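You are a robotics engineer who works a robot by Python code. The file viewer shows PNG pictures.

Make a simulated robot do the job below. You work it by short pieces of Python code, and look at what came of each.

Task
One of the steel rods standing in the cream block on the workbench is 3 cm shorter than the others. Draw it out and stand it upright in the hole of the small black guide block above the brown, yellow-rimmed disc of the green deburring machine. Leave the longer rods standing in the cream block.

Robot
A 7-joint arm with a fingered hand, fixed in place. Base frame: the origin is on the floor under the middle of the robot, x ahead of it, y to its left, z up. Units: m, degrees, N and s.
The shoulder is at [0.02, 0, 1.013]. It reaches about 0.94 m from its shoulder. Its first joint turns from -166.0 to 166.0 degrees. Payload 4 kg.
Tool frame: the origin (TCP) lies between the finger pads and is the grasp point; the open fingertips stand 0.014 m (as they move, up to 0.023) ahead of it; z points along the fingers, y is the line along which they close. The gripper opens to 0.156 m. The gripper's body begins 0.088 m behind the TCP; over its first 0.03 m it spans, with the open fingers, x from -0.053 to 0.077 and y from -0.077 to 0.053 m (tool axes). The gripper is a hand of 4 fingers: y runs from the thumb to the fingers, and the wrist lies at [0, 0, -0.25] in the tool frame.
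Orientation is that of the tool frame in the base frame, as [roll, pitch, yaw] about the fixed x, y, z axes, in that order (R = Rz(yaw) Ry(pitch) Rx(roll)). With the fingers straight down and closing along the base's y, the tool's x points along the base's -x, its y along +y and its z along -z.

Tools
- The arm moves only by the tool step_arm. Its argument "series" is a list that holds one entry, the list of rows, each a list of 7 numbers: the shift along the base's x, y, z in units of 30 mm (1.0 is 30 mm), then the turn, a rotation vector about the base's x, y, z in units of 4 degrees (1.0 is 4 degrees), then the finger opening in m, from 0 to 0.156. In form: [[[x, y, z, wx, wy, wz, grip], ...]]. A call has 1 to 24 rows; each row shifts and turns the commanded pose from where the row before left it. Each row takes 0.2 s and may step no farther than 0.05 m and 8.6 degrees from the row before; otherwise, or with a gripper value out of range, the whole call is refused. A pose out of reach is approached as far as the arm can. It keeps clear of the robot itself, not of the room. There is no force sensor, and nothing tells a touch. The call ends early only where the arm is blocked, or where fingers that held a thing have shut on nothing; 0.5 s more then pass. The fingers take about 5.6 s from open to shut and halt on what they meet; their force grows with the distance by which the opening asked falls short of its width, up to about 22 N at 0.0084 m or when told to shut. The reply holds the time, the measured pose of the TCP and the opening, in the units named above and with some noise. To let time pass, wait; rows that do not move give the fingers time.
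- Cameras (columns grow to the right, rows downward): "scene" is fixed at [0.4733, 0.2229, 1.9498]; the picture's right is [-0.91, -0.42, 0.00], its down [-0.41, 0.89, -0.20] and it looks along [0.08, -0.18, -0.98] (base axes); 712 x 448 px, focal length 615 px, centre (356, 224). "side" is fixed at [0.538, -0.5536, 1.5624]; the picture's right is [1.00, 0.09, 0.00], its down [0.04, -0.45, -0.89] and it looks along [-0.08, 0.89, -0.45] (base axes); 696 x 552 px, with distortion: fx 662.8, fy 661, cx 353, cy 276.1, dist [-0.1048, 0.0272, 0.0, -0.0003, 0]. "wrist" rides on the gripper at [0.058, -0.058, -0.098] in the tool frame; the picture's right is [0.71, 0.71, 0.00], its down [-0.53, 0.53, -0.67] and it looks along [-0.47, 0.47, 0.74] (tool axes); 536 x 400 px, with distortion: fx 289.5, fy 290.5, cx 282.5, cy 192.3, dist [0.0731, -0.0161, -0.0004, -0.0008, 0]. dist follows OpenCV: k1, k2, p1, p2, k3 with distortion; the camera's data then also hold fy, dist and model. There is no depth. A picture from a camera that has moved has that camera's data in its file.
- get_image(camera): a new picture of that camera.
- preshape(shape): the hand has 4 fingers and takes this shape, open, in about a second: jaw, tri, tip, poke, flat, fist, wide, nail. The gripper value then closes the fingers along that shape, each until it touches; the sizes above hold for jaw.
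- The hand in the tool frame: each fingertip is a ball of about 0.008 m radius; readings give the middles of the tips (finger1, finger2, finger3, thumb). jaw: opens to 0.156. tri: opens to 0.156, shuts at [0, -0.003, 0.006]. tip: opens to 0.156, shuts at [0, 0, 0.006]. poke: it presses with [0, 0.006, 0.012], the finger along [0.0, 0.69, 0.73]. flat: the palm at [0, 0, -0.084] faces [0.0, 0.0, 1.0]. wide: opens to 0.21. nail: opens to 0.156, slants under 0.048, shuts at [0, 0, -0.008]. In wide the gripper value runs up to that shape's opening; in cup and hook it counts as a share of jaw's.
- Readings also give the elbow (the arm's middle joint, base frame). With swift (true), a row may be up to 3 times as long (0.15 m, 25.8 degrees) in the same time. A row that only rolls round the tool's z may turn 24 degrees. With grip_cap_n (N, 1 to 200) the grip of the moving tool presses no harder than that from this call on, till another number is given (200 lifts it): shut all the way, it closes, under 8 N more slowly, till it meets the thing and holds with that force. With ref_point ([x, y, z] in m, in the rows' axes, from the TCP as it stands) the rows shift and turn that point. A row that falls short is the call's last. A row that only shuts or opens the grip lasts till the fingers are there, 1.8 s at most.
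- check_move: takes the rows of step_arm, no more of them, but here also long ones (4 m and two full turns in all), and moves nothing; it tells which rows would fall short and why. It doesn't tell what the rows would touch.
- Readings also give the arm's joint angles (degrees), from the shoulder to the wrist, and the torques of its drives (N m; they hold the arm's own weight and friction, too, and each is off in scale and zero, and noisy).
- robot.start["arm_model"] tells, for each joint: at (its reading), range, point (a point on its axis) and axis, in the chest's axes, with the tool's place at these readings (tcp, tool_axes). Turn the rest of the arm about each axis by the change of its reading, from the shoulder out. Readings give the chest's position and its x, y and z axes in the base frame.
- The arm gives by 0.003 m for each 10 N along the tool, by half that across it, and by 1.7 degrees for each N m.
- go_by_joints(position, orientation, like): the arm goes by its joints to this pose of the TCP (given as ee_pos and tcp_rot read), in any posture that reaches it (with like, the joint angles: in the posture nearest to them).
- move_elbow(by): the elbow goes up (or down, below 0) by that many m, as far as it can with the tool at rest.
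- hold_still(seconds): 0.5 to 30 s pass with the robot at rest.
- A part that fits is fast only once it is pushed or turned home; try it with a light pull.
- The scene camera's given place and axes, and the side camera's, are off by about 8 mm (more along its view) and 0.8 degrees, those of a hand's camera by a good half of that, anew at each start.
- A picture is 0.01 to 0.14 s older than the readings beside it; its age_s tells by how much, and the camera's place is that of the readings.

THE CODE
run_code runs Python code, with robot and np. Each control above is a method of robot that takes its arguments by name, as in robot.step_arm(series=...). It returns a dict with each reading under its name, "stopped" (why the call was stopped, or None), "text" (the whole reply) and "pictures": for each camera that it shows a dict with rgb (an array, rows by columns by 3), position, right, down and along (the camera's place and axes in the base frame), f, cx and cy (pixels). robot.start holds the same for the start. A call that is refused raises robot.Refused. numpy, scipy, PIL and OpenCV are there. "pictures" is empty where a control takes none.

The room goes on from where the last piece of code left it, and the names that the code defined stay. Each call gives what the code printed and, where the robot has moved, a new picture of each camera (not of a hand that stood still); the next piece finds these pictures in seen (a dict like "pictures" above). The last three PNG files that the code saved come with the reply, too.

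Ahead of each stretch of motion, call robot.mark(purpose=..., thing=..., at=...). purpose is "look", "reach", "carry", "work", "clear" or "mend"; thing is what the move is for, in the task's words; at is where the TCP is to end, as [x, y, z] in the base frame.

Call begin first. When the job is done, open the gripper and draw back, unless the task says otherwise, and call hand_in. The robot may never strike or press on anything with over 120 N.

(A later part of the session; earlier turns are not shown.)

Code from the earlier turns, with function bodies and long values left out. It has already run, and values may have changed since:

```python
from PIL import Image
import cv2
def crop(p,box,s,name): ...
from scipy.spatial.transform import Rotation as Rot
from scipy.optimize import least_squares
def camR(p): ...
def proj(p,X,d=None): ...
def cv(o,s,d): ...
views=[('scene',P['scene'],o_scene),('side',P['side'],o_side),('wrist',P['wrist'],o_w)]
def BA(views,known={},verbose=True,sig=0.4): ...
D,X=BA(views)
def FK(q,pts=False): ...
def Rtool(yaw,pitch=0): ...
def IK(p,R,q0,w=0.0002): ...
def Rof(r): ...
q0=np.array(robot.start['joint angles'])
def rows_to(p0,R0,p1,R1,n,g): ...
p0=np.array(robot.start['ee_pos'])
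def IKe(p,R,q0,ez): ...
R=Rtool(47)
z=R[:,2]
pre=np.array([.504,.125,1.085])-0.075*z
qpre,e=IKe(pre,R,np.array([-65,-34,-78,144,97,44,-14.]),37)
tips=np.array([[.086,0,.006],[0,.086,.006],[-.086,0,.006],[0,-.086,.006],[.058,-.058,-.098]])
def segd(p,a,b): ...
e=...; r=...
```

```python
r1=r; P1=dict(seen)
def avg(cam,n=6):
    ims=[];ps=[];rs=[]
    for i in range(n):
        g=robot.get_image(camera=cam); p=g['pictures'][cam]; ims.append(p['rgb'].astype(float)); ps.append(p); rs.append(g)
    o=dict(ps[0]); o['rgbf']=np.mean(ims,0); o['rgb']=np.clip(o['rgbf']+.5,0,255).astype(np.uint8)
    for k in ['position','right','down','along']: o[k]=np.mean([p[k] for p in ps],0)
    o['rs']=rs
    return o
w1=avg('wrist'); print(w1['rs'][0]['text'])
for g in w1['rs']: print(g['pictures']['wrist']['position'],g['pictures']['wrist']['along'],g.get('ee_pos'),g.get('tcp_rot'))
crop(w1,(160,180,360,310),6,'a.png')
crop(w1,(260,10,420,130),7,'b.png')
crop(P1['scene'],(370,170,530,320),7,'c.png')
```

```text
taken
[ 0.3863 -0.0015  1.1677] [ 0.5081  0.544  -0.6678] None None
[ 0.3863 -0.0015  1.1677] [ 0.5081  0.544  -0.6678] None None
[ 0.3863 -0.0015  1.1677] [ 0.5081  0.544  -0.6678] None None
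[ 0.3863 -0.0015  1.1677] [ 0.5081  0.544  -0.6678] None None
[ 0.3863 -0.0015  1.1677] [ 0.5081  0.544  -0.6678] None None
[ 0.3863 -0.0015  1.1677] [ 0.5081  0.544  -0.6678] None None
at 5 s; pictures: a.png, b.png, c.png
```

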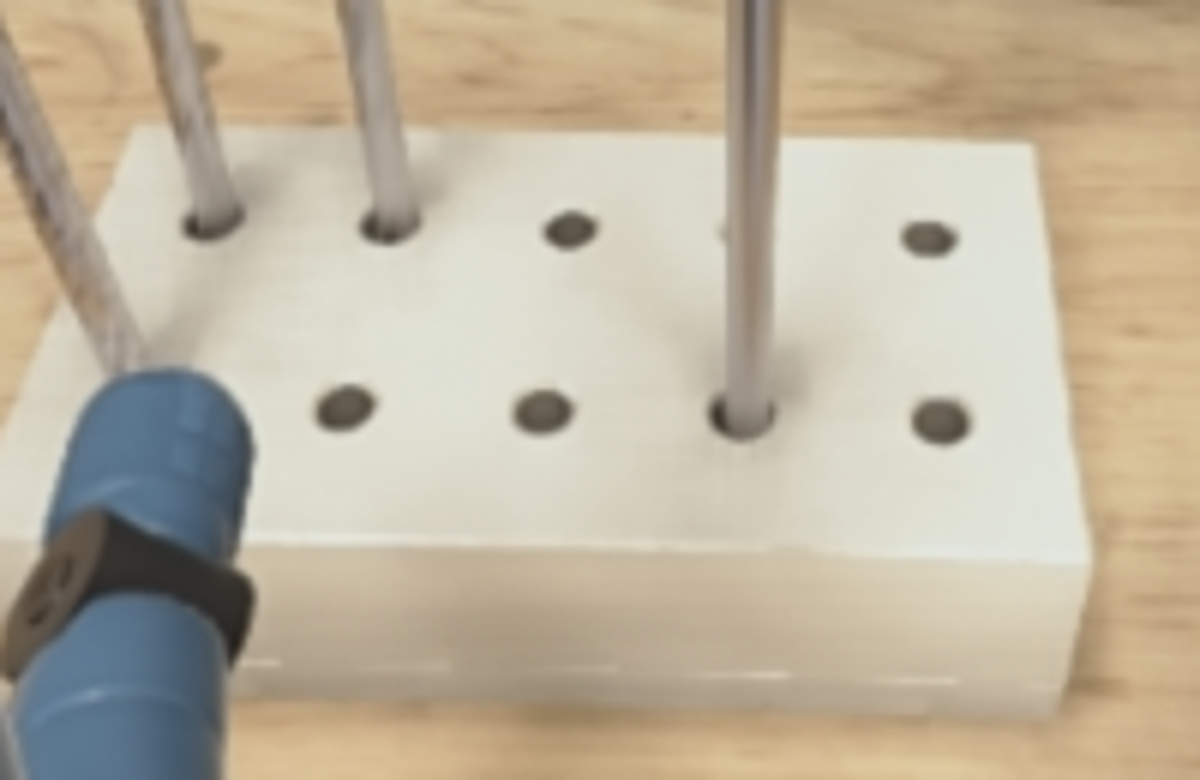

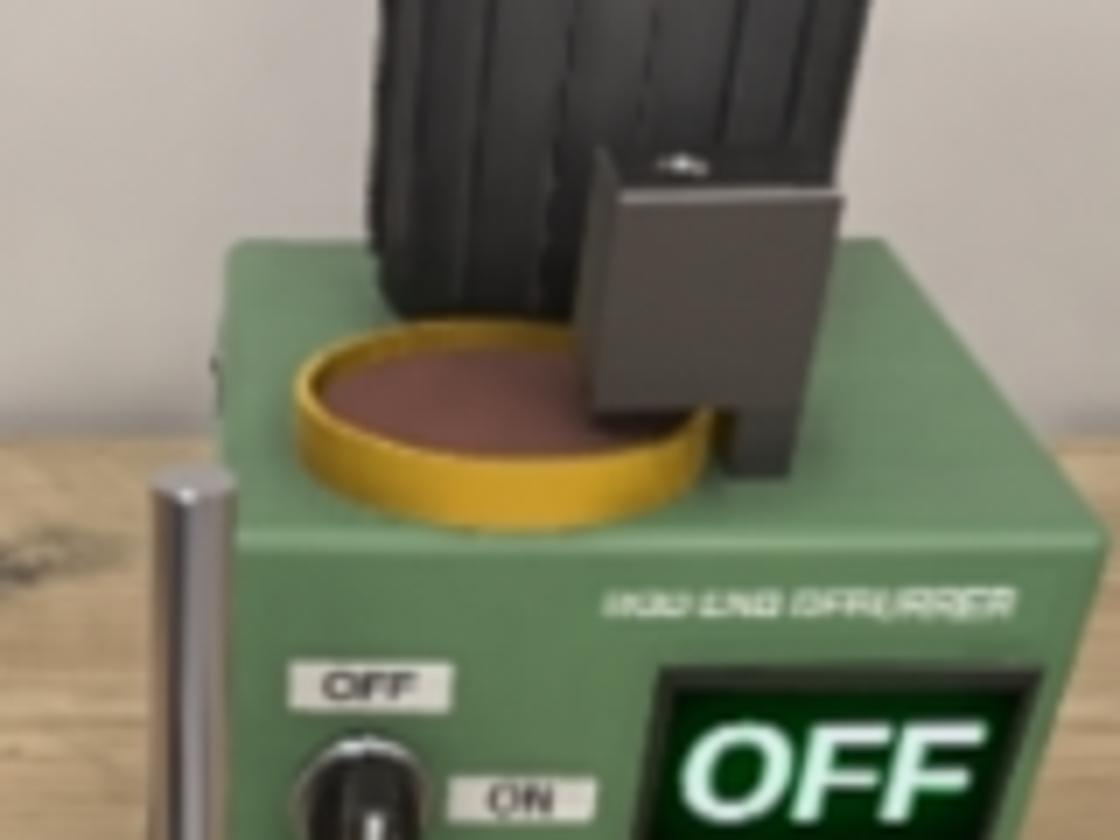

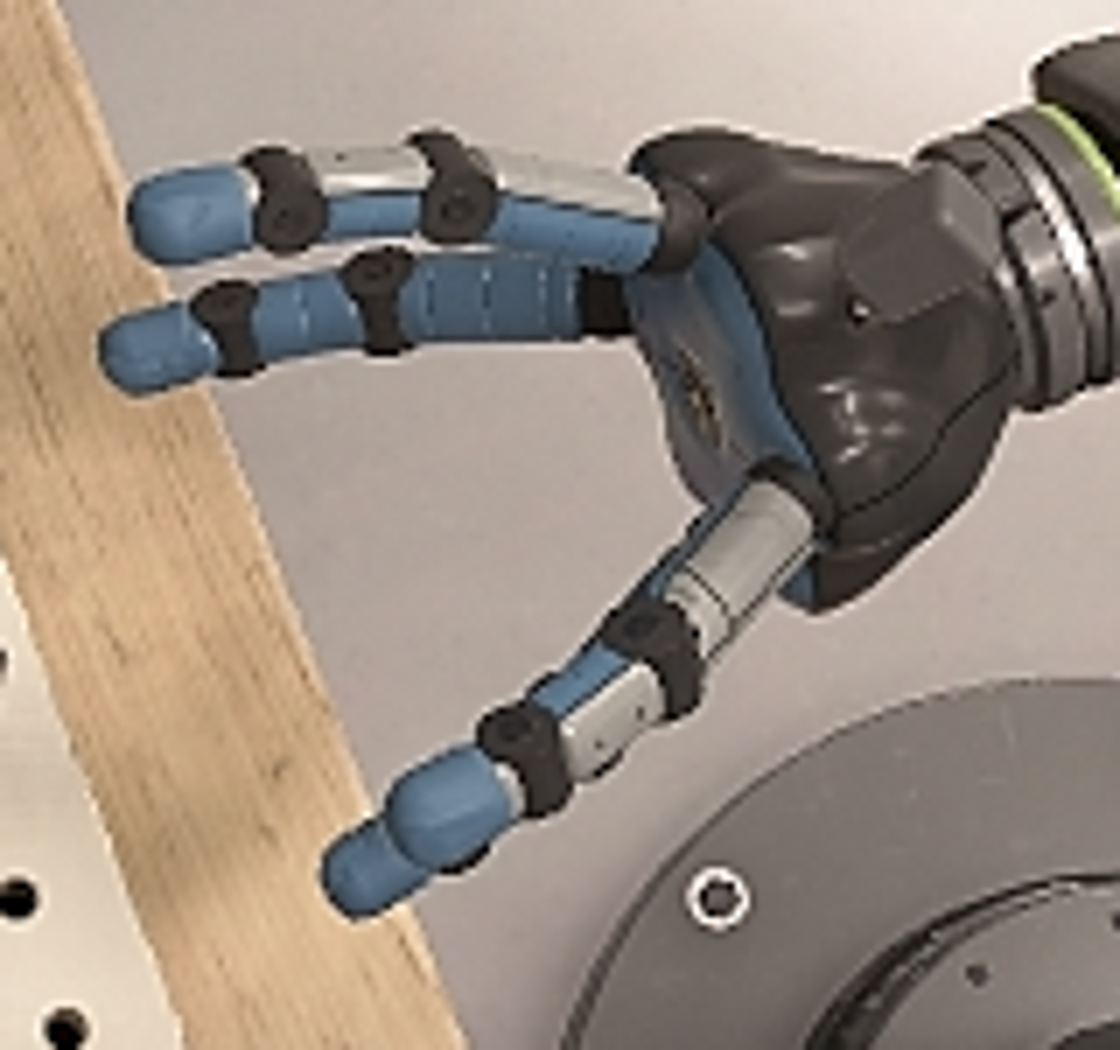

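```python
o_w1=cv((160,180),6,dict(A1=(941,422),A2=(742,416),A3=(543,412),A4=(345,408),B1=(929,239),B3=(570,230),B4=(390,225),B5=(213,221),cA1=(1093,560),cB1=(1034,144),cB5=(133,125)))
o_w1.update(cv((260,10),7,dict(tA2=(194,482),G=(683,165),g1=(843,194),g2=(620,196),g3=(598,148))))
views.append(('wrist',w1,o_w1))
D,X=BA(views)
def overlay(p,d,pts,box,s,name,rad=None):
    im=Image.fromarray(p['rgb']).crop(box); im=np.array(im.resize((im.width*s,im.height*s),Image.BICUBIC))
    uv=proj(p,np.array(pts),d)
    for w,(u,v) in zip(pts,uv):
        c=(int(round((u-box[0])*s)),int(round((v-box[1])*s)))
        cv2.circle(im,c,2,(255,0,0),-1)
        if rad: cv2.circle(im,c,int(rad*p['f']/((w-p['position'])@p['along'])*s),(255,255,0),1)
    Image.fromarray(im).save(name)
def tipsW(r): return np.array(r['ee_pos'])+np.array(r['fingertips'])@Rof(r).T
overlay(P1['scene'],D['scene'],tipsW(r1),(370,170,530,320),6,'a.png',.008)
overlay(P1['side'],D['side'],tipsW(r1),(240,300,400,490),5,'b.png',.008)
overlay(w1,D['wrist'],tipsW(r1),(0,0,536,400),2,'c.png',.008)
```

```text
cost 22.585079055419058 178
scene [0.4 6.4 0.7] [-0.22 -0.01 -0.04]
side [-1.3  3.8  7.2] [0.1  0.24 0.15]
wrist [-1.3  0.3 -4.4] [ 0.42 -0.22  0.03]
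A1 [0.5242 0.1013 0.9434] [1.9 1.9 2.8]
A2 [0.5015 0.124  0.9435] [1.9 2.  2.8]
A3 [0.4786 0.1464 0.9437] [1.8 2.  2.8]
A4 [0.456  0.169  0.9435] [1.8 2.1 2.8]
A5 [0.4331 0.1919 0.9436] [1.8 2.1 2.9]
B1 [0.5525 0.1297 0.9432] [2.  2.  2.8]
B2 [0.5298 0.1524 0.9436] [1.9 2.1 2.9]
B3 [0.5072 0.1751 0.9433] [1.9 2.1 2.8]
B4 [0.4844 0.1978 0.9436] [1.8 2.2 2.8]
B5 [0.4618 0.2201 0.9439] [1.8 2.2 2.8]
G [0.7238 0.2284 1.0745] [2.3 2.2 2.5]
cA1 [0.5219 0.0691 0.9428] [1.9 1.9 2.7]
cA5 [0.4015 0.1891 0.9423] [1.8 2.1 2.9]
cB1 [0.5846 0.1325 0.9433] [2.  2.  2.8]
cB5 [0.4645 0.2527 0.9426] [1.8 2.3 2.9]
g1 [0.7305 0.1998 1.0735] [2.3 2.2 2.5]
g2 [0.7041 0.2262 1.0735] [2.2 2.2 2.5]
g3 [0.7256 0.2479 1.0737] [2.3 2.3 2.5]
g4 [0.7527 0.2221 1.0734] [2.4 2.3 2.5]
tA2 [0.5015 0.12   1.107 ] [1.7 1.8 2.4]
tA5 [0.4332 0.1955 1.1352] [1.7 2.  2.5]
tB4 [0.4886 0.1978 1.1349] [1.7 2.  2.4]
tB5 [0.4658 0.2204 1.1348] [1.7 2.  2.5]
at 5 s; pictures: a.png, b.png, c.png
```

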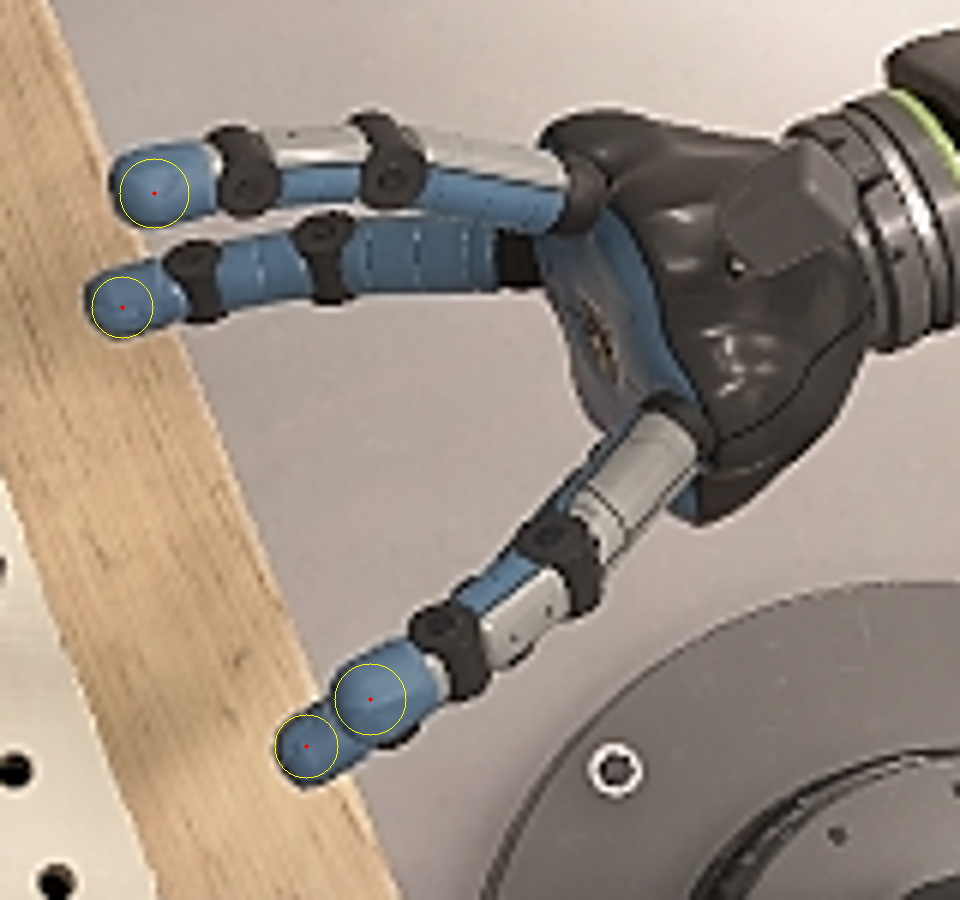

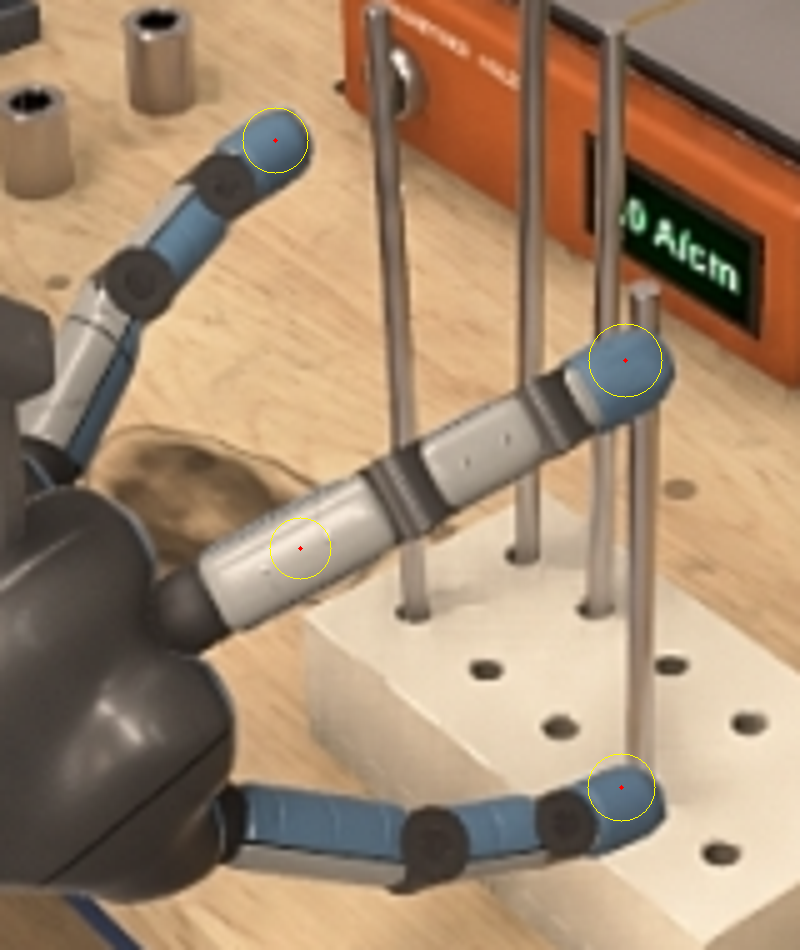

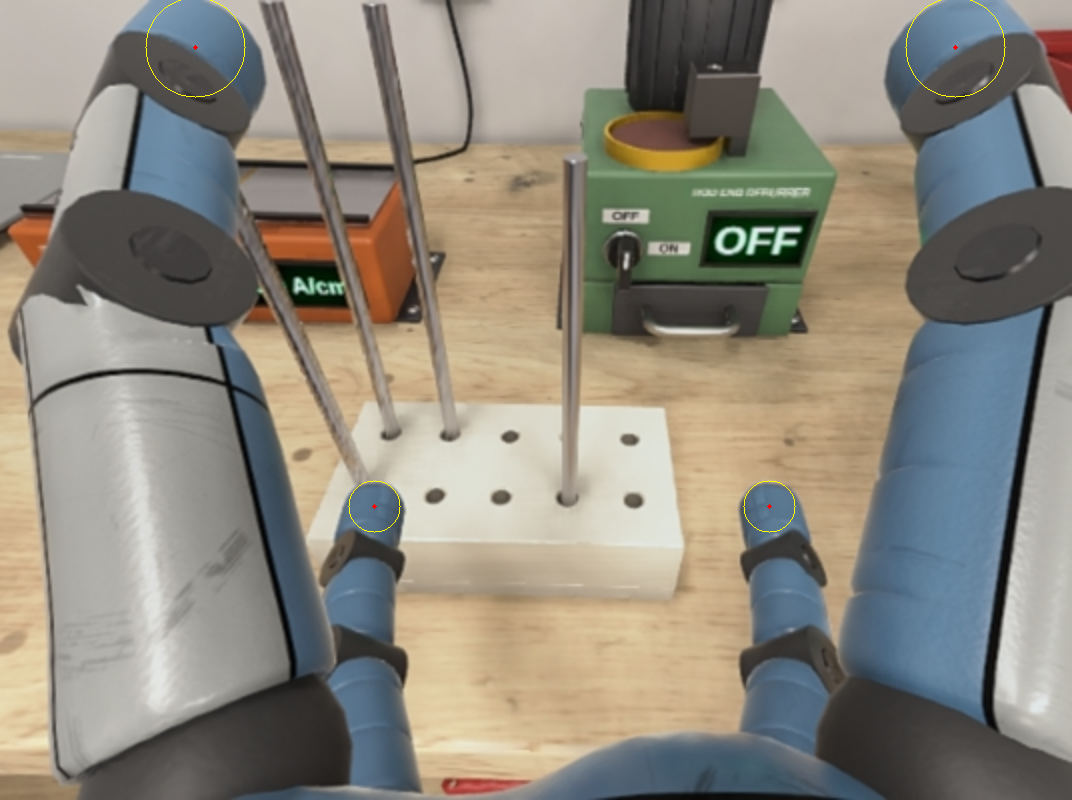

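```python
cp=pre.copy(); cR=Rtool(47)
def path_rows(poses,grips):
    p,R=cp,cR; rows=[]
    for (p1,R1),g in zip(poses,grips):
        rows.append([*map(float,(p1-p)/0.03),*map(float,np.degrees(Rot.from_matrix(R1@R.T).as_rotvec())/4),float(g)]); p,R=p1,R1
    return rows
def run(poses,grips,**kw):
    global cp,cR
    r=robot.step_arm(series=[path_rows(poses,grips)],**kw); cp,cR=poses[-1]; print(r['text']); print('cmd',np.round(cp,4),np.round(Rot.from_matrix(cR).as_euler('xyz',degrees=True),2)); return r
def line(p1,R1,n,p0=None,R0=None):
    p0=cp if p0 is None else p0; R0=cR if R0 is None else R0
    w=Rot.from_matrix(R1@R0.T).as_rotvec(); out=[]
    for i in range(1,n+1):
        s=i/n; s=s*s*(3-2*s); out.append((p0+(np.array(p1)-p0)*s,Rot.from_rotvec(w*s).as_matrix()@R0))
    return out
Rg=Rot.from_rotvec([np.radians(1.0),0,0]).as_matrix()@Rtool(47)
pg=np.array([.5015,.1208,1.065])-0.0045*Rg[:,2]
poses=line(pg,Rg,20); grips=np.linspace(.15,.036,20)
print(robot.check_move(series=[path_rows(poses,grips)])['text'])
robot.mark(purpose='reach',thing='the short steel rod',at=[float(v) for v in pg])
r2=run(poses,grips)
```

```text
every row is in reach
fingertips at the last pose, as now bent (base frame): [[0.547, 0.079, 1.125], [0.547, 0.081, 1.004], [0.458, 0.164, 1.005], [0.458, 0.162, 1.127]]
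time: 10.5
ee_pos: [0.4977, 0.1183, 1.0654]
tcp_rot: [-89.1, -44.7, -43.7]
grip_width: 0.0367
shape: jaw
fingertips: [[0.0256, 0.0004, 0.0058], [0.0003, 0.0272, 0.0058], [-0.0258, 0.0002, 0.0061], [0.0, -0.0252, 0.0055]]
joint angles: [-89.9, -41.0, -93.0, 138.2, 106.0, 38.3, -28.4]
joint torques: [-0.32, 5.57, 5.04, -4.46, 0.18, 1.29, 0.02]
elbow: [0.0566, -0.2169, 1.2572]
joints allow a turn about the tool's z of: [280.0, -150.0]
chest position: [-0.0, -0.0008, 1.0136]
chest axes: [[1.0, 0.0, 0.0], [0.0, 1.0, 0.0], [0.0, 0.0, 1.0]]
cmd [0.4984 0.1175 1.0649] [-88.98 -44.31 -43.72]
at 10 s; pictures: scene, wrist, side
```

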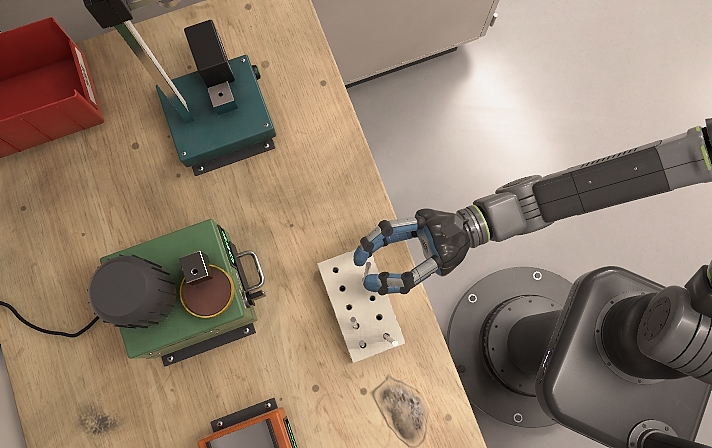

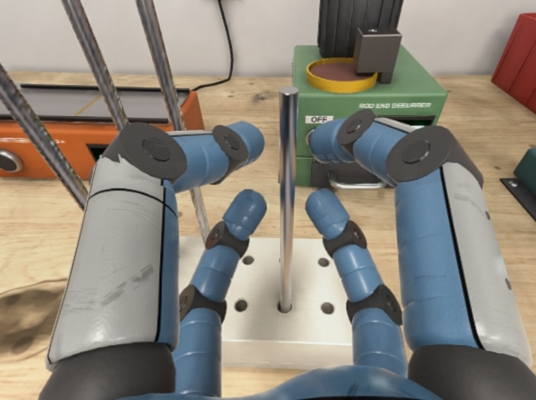

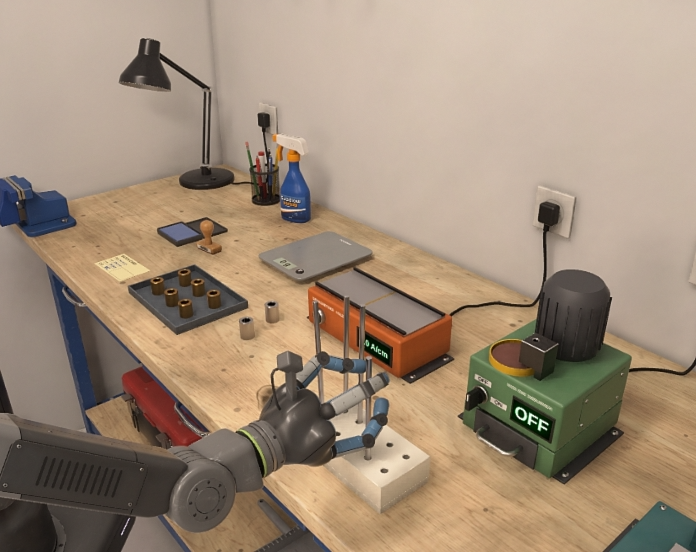

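```python
P2=dict(seen); w2=avg('wrist'); s2=avg('scene')
crop(w2,(200,180,380,350),6,'a.png')
crop(w2,(260,10,420,130),7,'b.png')
overlay(s2,D['scene'],list(tipsW(r2))+[X['tA2'],np.array([.5015,.1208,1.065])],(335,230,415,310),12,'c.png')
```

```text
at 10 s; pictures: a.png, b.png, c.png
```

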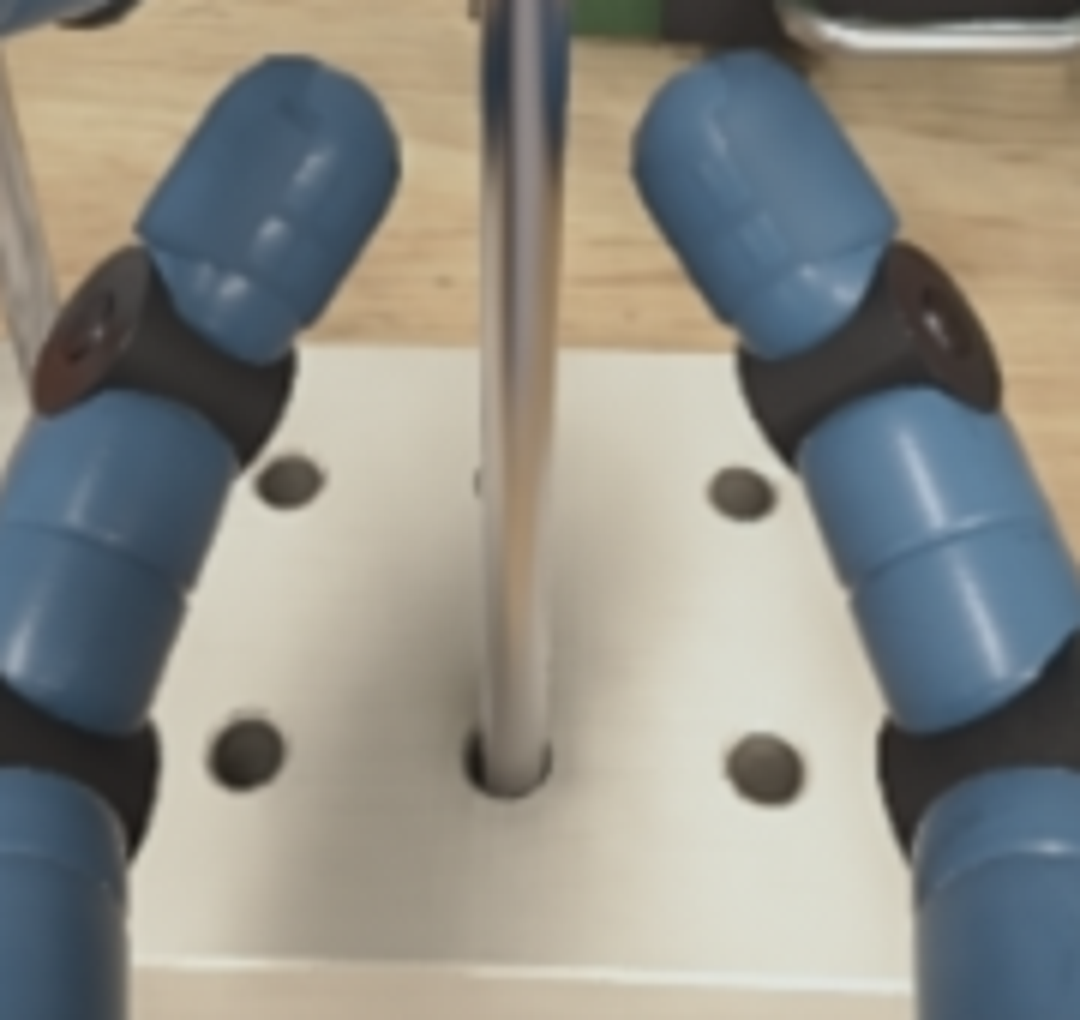

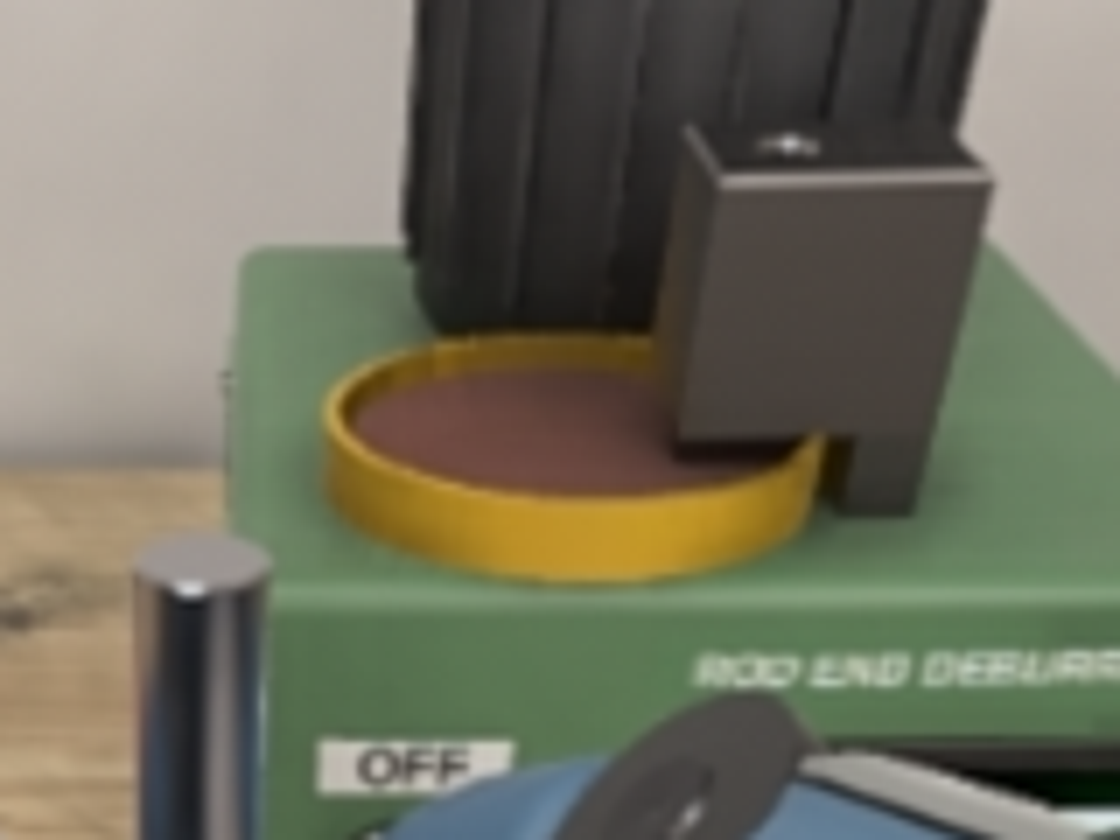

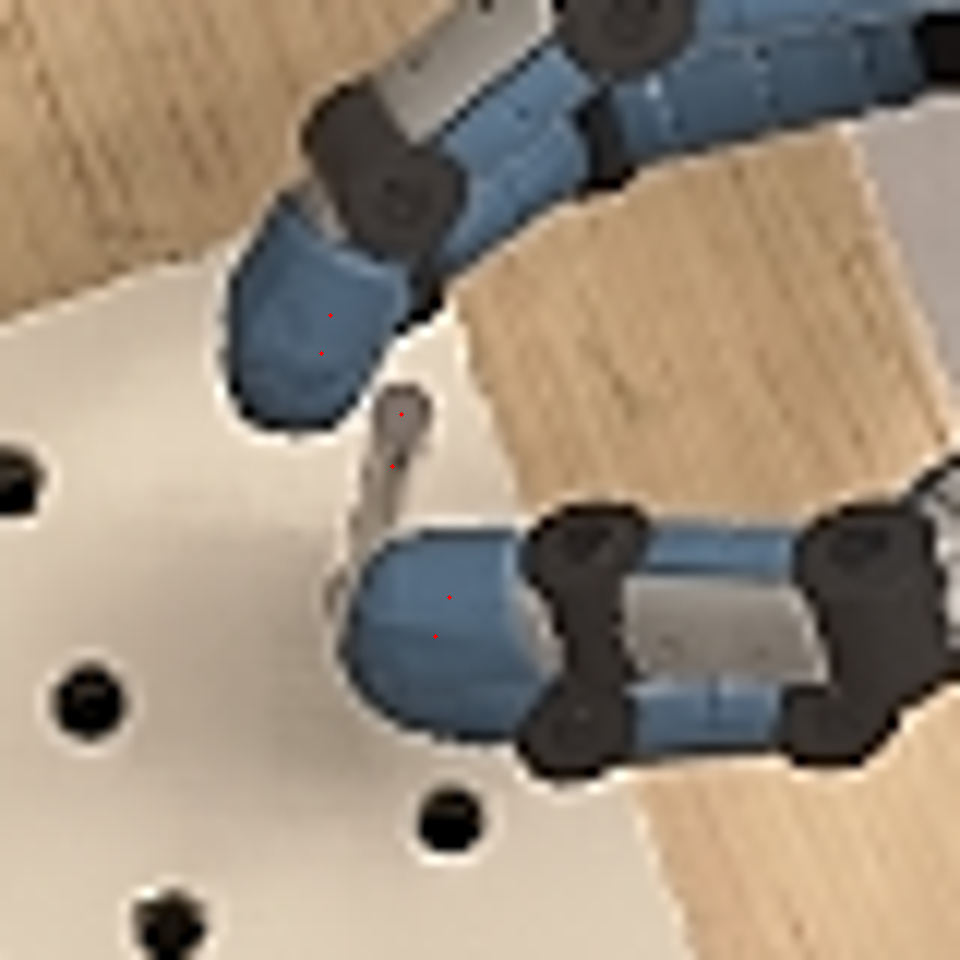

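```python
o_w2=cv((200,180),6,dict(A1=(766,768),A2=(508,761),A3=(247,754),B1=(742,493),B3=(289,481)))
o_w2.update(cv((260,10),7,dict(tA2=(204,563),G=(789,146),g1=(993,177),g2=(720,183),g3=(686,126),g4=(945,124))))
views.append(('wrist',w2,o_w2))
D,X=BA(views)
def totool(r,x): return (np.array(x)-np.array(r['ee_pos']))@Rof(r)
U=np.array([[1,-1,0],[1,1,0],[0,0,2**.5]])/2**.5
print('top u,v,z',U@totool(r2,X['tA2']),'hole',U@totool(r2,X['A2']))
overlay(w2,D['wrist'],tipsW(r2),(190,70,390,270),5,'a.png',.008)
overlay(P2['side'],D['side'],tipsW(r2),(320,330,410,450),9,'b.png',.008)
overlay(s2,D['scene'],tipsW(r2),(335,230,415,310),12,'c.png',.008)
```

```text
cost 36.337860851112154 200
scene [ 3.2  7.8 -2.4] [-0.08 -0.14 -0.26]
side [-0.5  2.3  3.8] [ 0.03  0.08 -0.13]
wrist [ 0.4  1.4 -6.5] [ 0.55 -0.48 -0.27]
A1 [0.5241 0.1004 0.9437] [1.9 1.9 2.8]
A2 [0.5012 0.1227 0.9439] [1.9 2.  2.8]
A3 [0.4781 0.1453 0.9439] [1.9 2.  2.9]
A4 [0.4554 0.1677 0.9436] [1.9 2.1 2.9]
A5 [0.4324 0.1906 0.9438] [1.9 2.1 2.9]
B1 [0.5523 0.129  0.9436] [2.  2.  2.8]
B2 [0.5294 0.1514 0.9441] [2.  2.1 2.9]
B3 [0.5066 0.1743 0.9436] [1.9 2.1 2.9]
B4 [0.4837 0.1967 0.9438] [1.9 2.1 2.9]
B5 [0.4609 0.219  0.944 ] [1.9 2.2 2.9]
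G [0.7231 0.2288 1.0759] [2.2 2.2 2.6]
cA1 [0.5218 0.0677 0.9435] [1.9 1.9 2.8]
cA5 [0.4007 0.1877 0.9424] [1.9 2.1 2.9]
cB1 [0.5844 0.1317 0.944 ] [2.  2.  2.8]
cB5 [0.4634 0.2517 0.9427] [1.9 2.2 3. ]
g1 [0.73   0.2001 1.0749] [2.2 2.1 2.6]
g2 [0.7034 0.2264 1.0748] [2.2 2.2 2.6]
g3 [0.7247 0.2483 1.0753] [2.2 2.2 2.6]
g4 [0.7522 0.2219 1.0751] [2.3 2.2 2.6]
tA2 [0.5009 0.119  1.1079] [1.8 1.9 2.5]
tA5 [0.4318 0.1945 1.1358] [1.8 2.  2.6]
tB4 [0.4873 0.1972 1.1356] [1.8 2.  2.6]
tB5 [0.4644 0.2197 1.1354] [1.8 2.  2.6]
top u,v,z [0.04251822 0.00162244 0.00312576] hole [-0.12155886  0.00014186  0.0042178 ]
at 10 s; pictures: a.png, b.png, c.png
```

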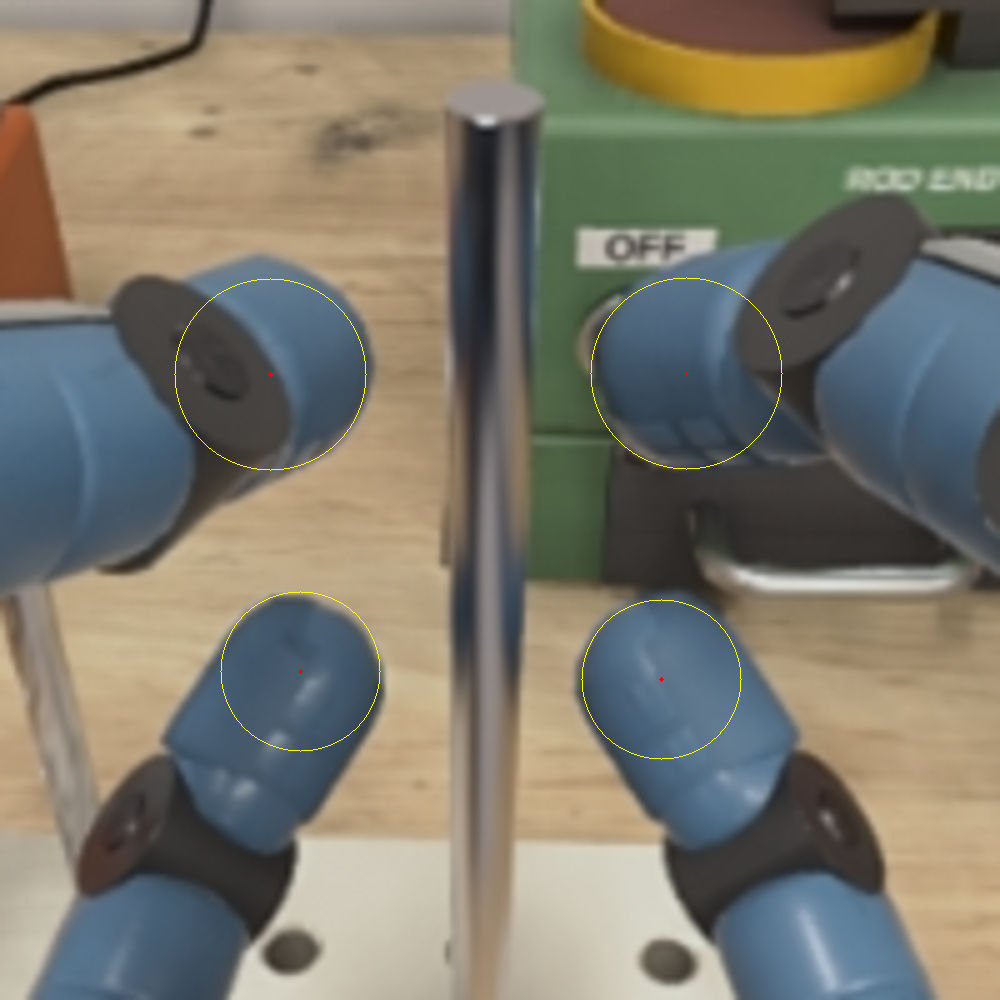

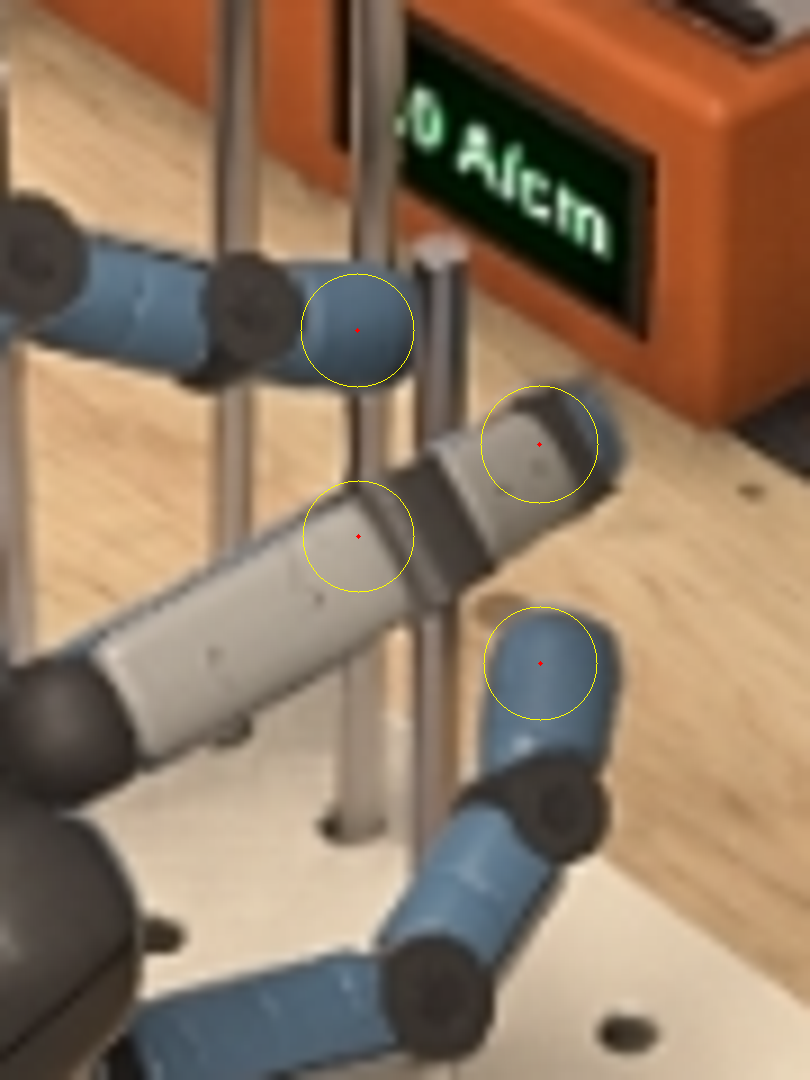

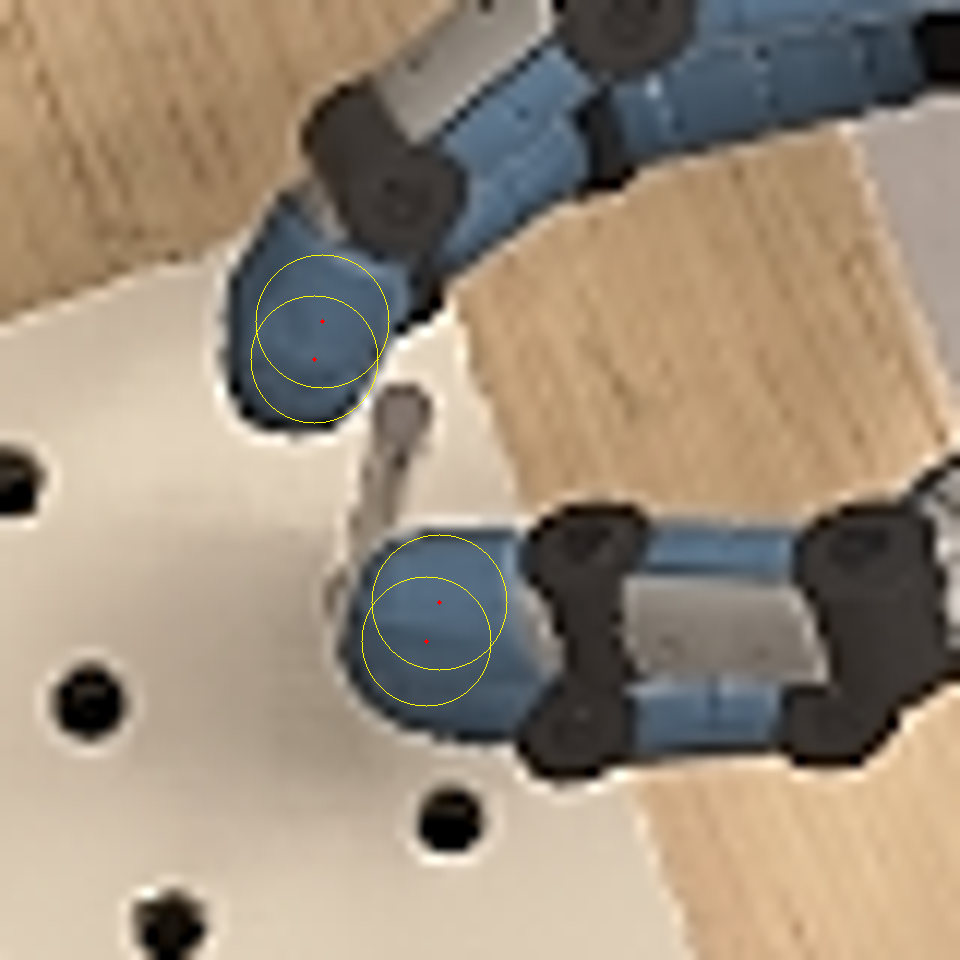

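```python
vv=cR@U[1]; zz=cR[:,2]
pg2=cp-0.003*zz+0.0012*vv
robot.mark(purpose='reach',thing='the short steel rod',at=[float(v) for v in pg2])
poses=line(pg2,cR,2)+[(pg2,cR)]*2
r3=run(poses,[.031,.026,0.0,0.0],grip_cap_n=14)
P3=None
w3=avg('wrist'); s3=avg('scene'); d3=avg('side')
overlay(w3,D['wrist'],tipsW(r3),(190,70,390,340),4,'a.png',.008)
overlay(d3,D['side'],tipsW(r3),(320,330,410,470),8,'b.png',.008)
overlay(s3,D['scene'],tipsW(r3),(335,230,415,310),12,'c.png',.008)
```

```text
time: 13.3
ee_pos: [0.4976, 0.1142, 1.066]
tcp_rot: [-89.2, -44.7, -43.7]
grip_width: 0.0075
shape: jaw
fingertips: [[0.0068, 0.0, 0.0072], [0.001, 0.0126, 0.006], [-0.0098, -0.0005, 0.0062], [0.0002, -0.0153, 0.0059]]
joint angles: [-89.1, -41.1, -92.9, 138.3, 104.9, 38.4, -27.6]
joint torques: [-0.25, 5.56, 5.02, -4.42, 0.18, 1.3, 0.02]
elbow: [0.0545, -0.2136, 1.2564]
joints allow a turn about the tool's z of: [280.0, -150.0]
chest position: [-0.0, -0.0008, 1.0136]
chest axes: [[1.0, 0.0, 0.0], [0.0, 1.0, 0.0], [0.0, 0.0, 1.0]]
cmd [0.4973 0.1145 1.0649] [-88.98 -44.31 -43.72]
at 14 s; pictures: scene, wrist, side, a.png, b.png, c.png
```

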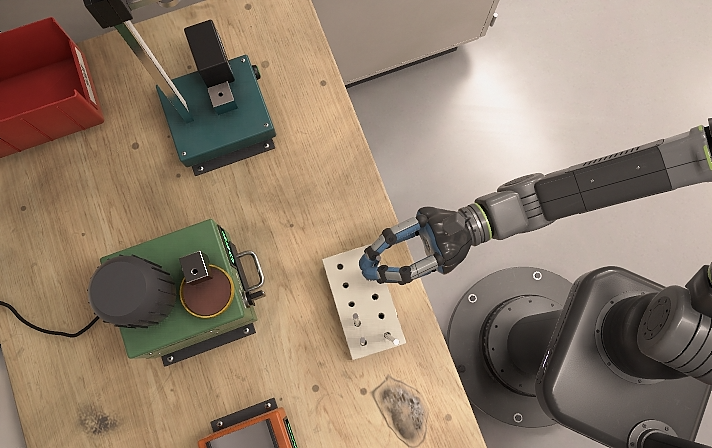

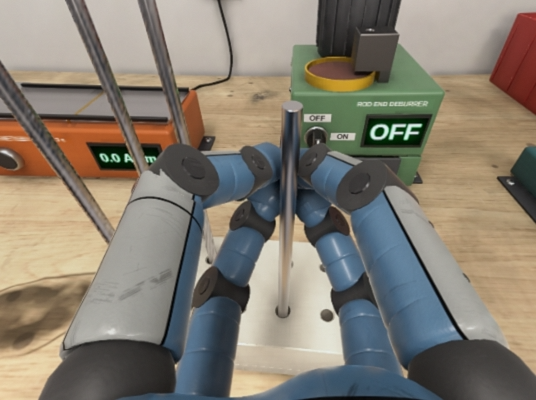

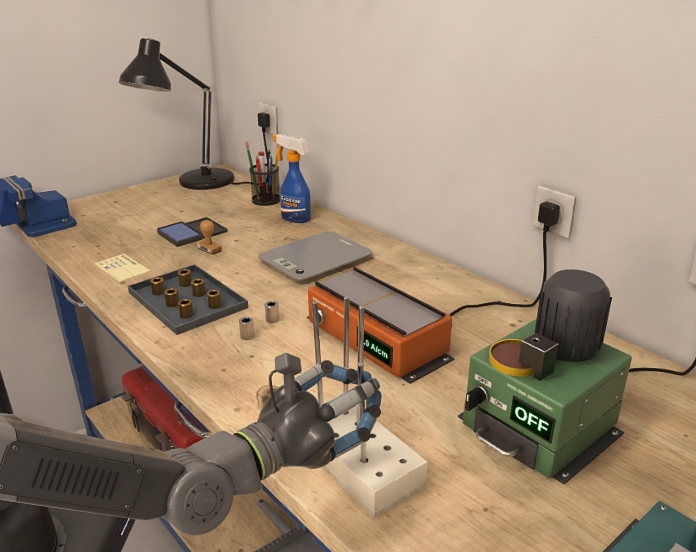

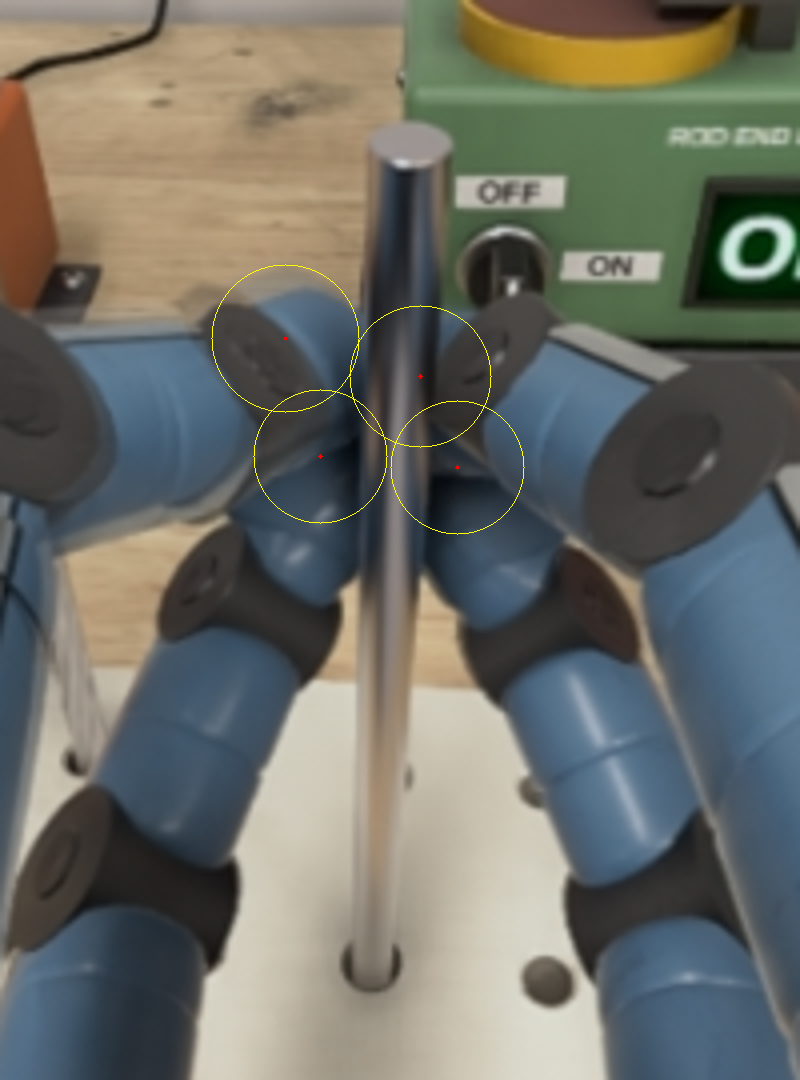

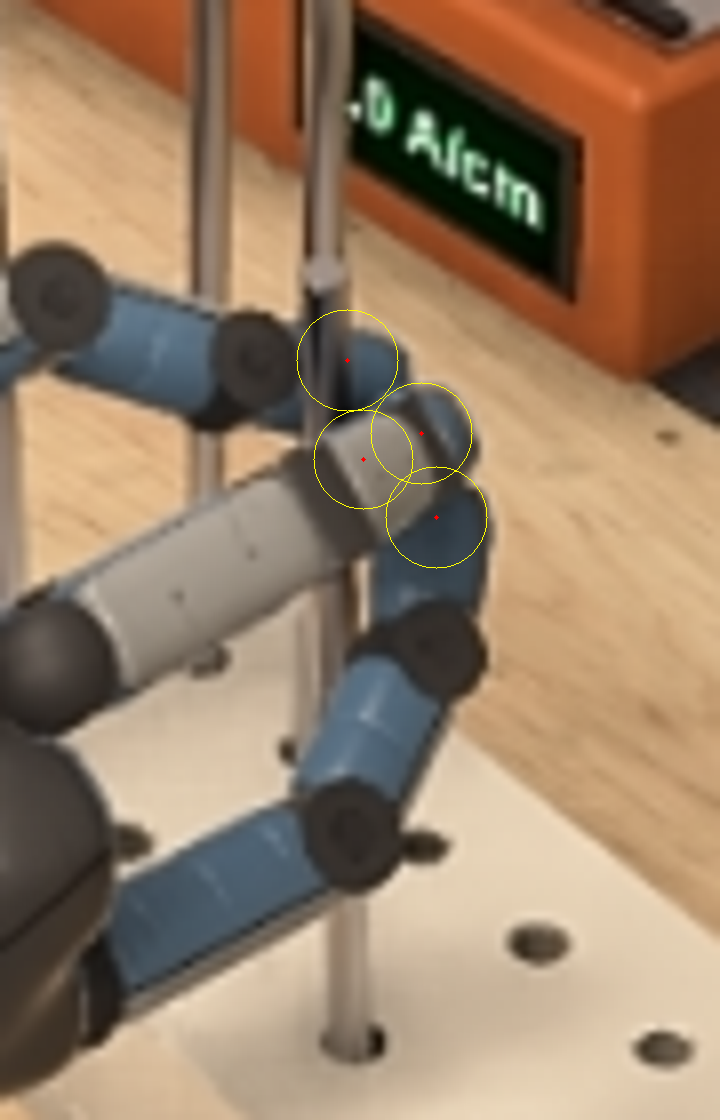

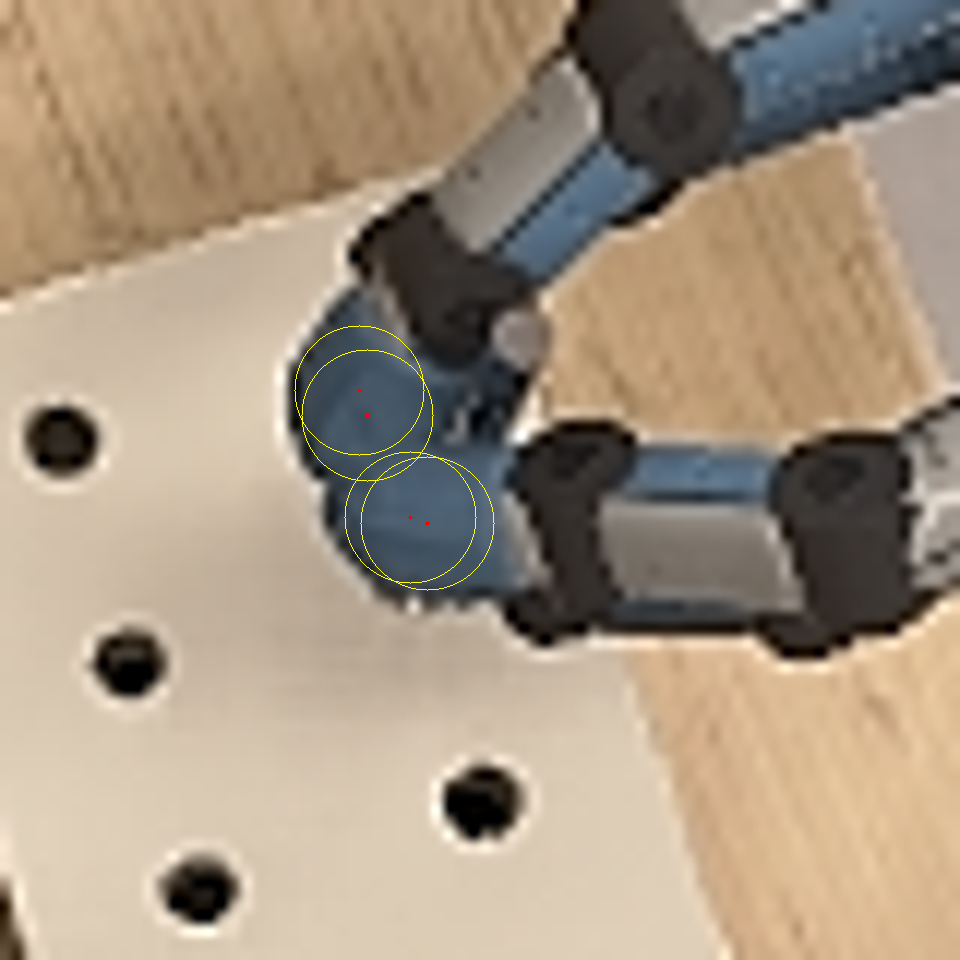

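```python
def Rpinch(yaw): return Rtool(yaw)@Rot.from_euler('z',-45,degrees=True).as_matrix()
zz=Rtool(47)[:,2]
pb=cp-0.048*zz; pb[2]=1.09
pa=cp.copy(); Ra=cR.copy(); Rb=Rpinch(47); w=Rot.from_matrix(Rb@Ra.T).as_rotvec()
ss=lambda s:(lambda t:t*t*(3-2*t))(float(np.clip(s,0,1)))
poses=[(pa,Ra)]; grips=[.045]
n=12
for i in range(1,n+1):
    poses.append((pa+(pb-pa)*ss(i/7),Rot.from_rotvec(w*ss((i-3)/9)).as_matrix()@Ra)); grips.append(min(.156,.045+.0055*i))
print(robot.check_move(series=[path_rows(poses,grips)])['text'])
robot.mark(purpose='mend',thing='the short steel rod',at=[float(v) for v in pb])
r4=run(poses,grips)
if not r4['stopped']:
    r4=robot.preshape(shape='tip'); print(r4['text'])
```

```text
every row is in reach
fingertips at the last pose, as now bent (base frame): [[0.468, 0.084, 1.096], [0.476, 0.075, 1.09], [0.468, 0.084, 1.083], [0.46, 0.092, 1.09]]
time: 17.4
ee_pos: [0.4639, 0.0798, 1.0915]
tcp_rot: [-28.3, -90.0, -104.7]
grip_width: 0.1067
shape: jaw
fingertips: [[0.0633, 0.0003, 0.0057], [0.0, 0.0632, 0.0058], [-0.0622, 0.0006, 0.0058], [-0.0002, -0.0629, 0.0059]]
joint angles: [-71.0, -38.4, -82.1, 141.0, 92.9, 40.9, -58.1]
joint torques: [0.29, 4.35, 4.59, -5.15, 0.28, 1.04, 0.06]
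elbow: [-0.0087, -0.2014, 1.2735]
joints allow a turn about the tool's z of: [230.0, -110.0]
chest position: [-0.0, -0.0008, 1.0136]
chest axes: [[1.0, 0.0, 0.0], [0.0, 1.0, 0.0], [0.0, 0.0, 1.0]]
solution.py:74: UserWarning: Gimbal lock detected. Setting third angle to zero since it is not possible to uniquely determine all angles.
cmd [0.4645 0.0794 1.09  ] [-133.  -90.    0.]
time: 18.3
ee_pos: [0.4639, 0.0798, 1.0915]
tcp_rot: [-90.1, -89.9, -42.9]
grip_width: 0.1546
shape: tip
fingertips: [[0.1128, -0.0004, -0.0101], [-0.0002, 0.086, 0.007], [-0.1139, 0.0003, -0.0101], [0.0014, -0.085, 0.006]]
joint angles: [-70.9, -38.4, -82.0, 141.0, 92.9, 40.8, -58.0]
joint torques: [-0.25, 3.98, 4.3, -5.0, 0.33, 1.13, 0.04]
elbow: [-0.0081, -0.2011, 1.2716]
chest position: [-0.0, -0.0008, 1.0136]
chest axes: [[1.0, 0.0, 0.0], [0.0, 1.0, 0.0], [0.0, 0.0, 1.0]]
at 18 s; pictures: scene, wrist, side
```

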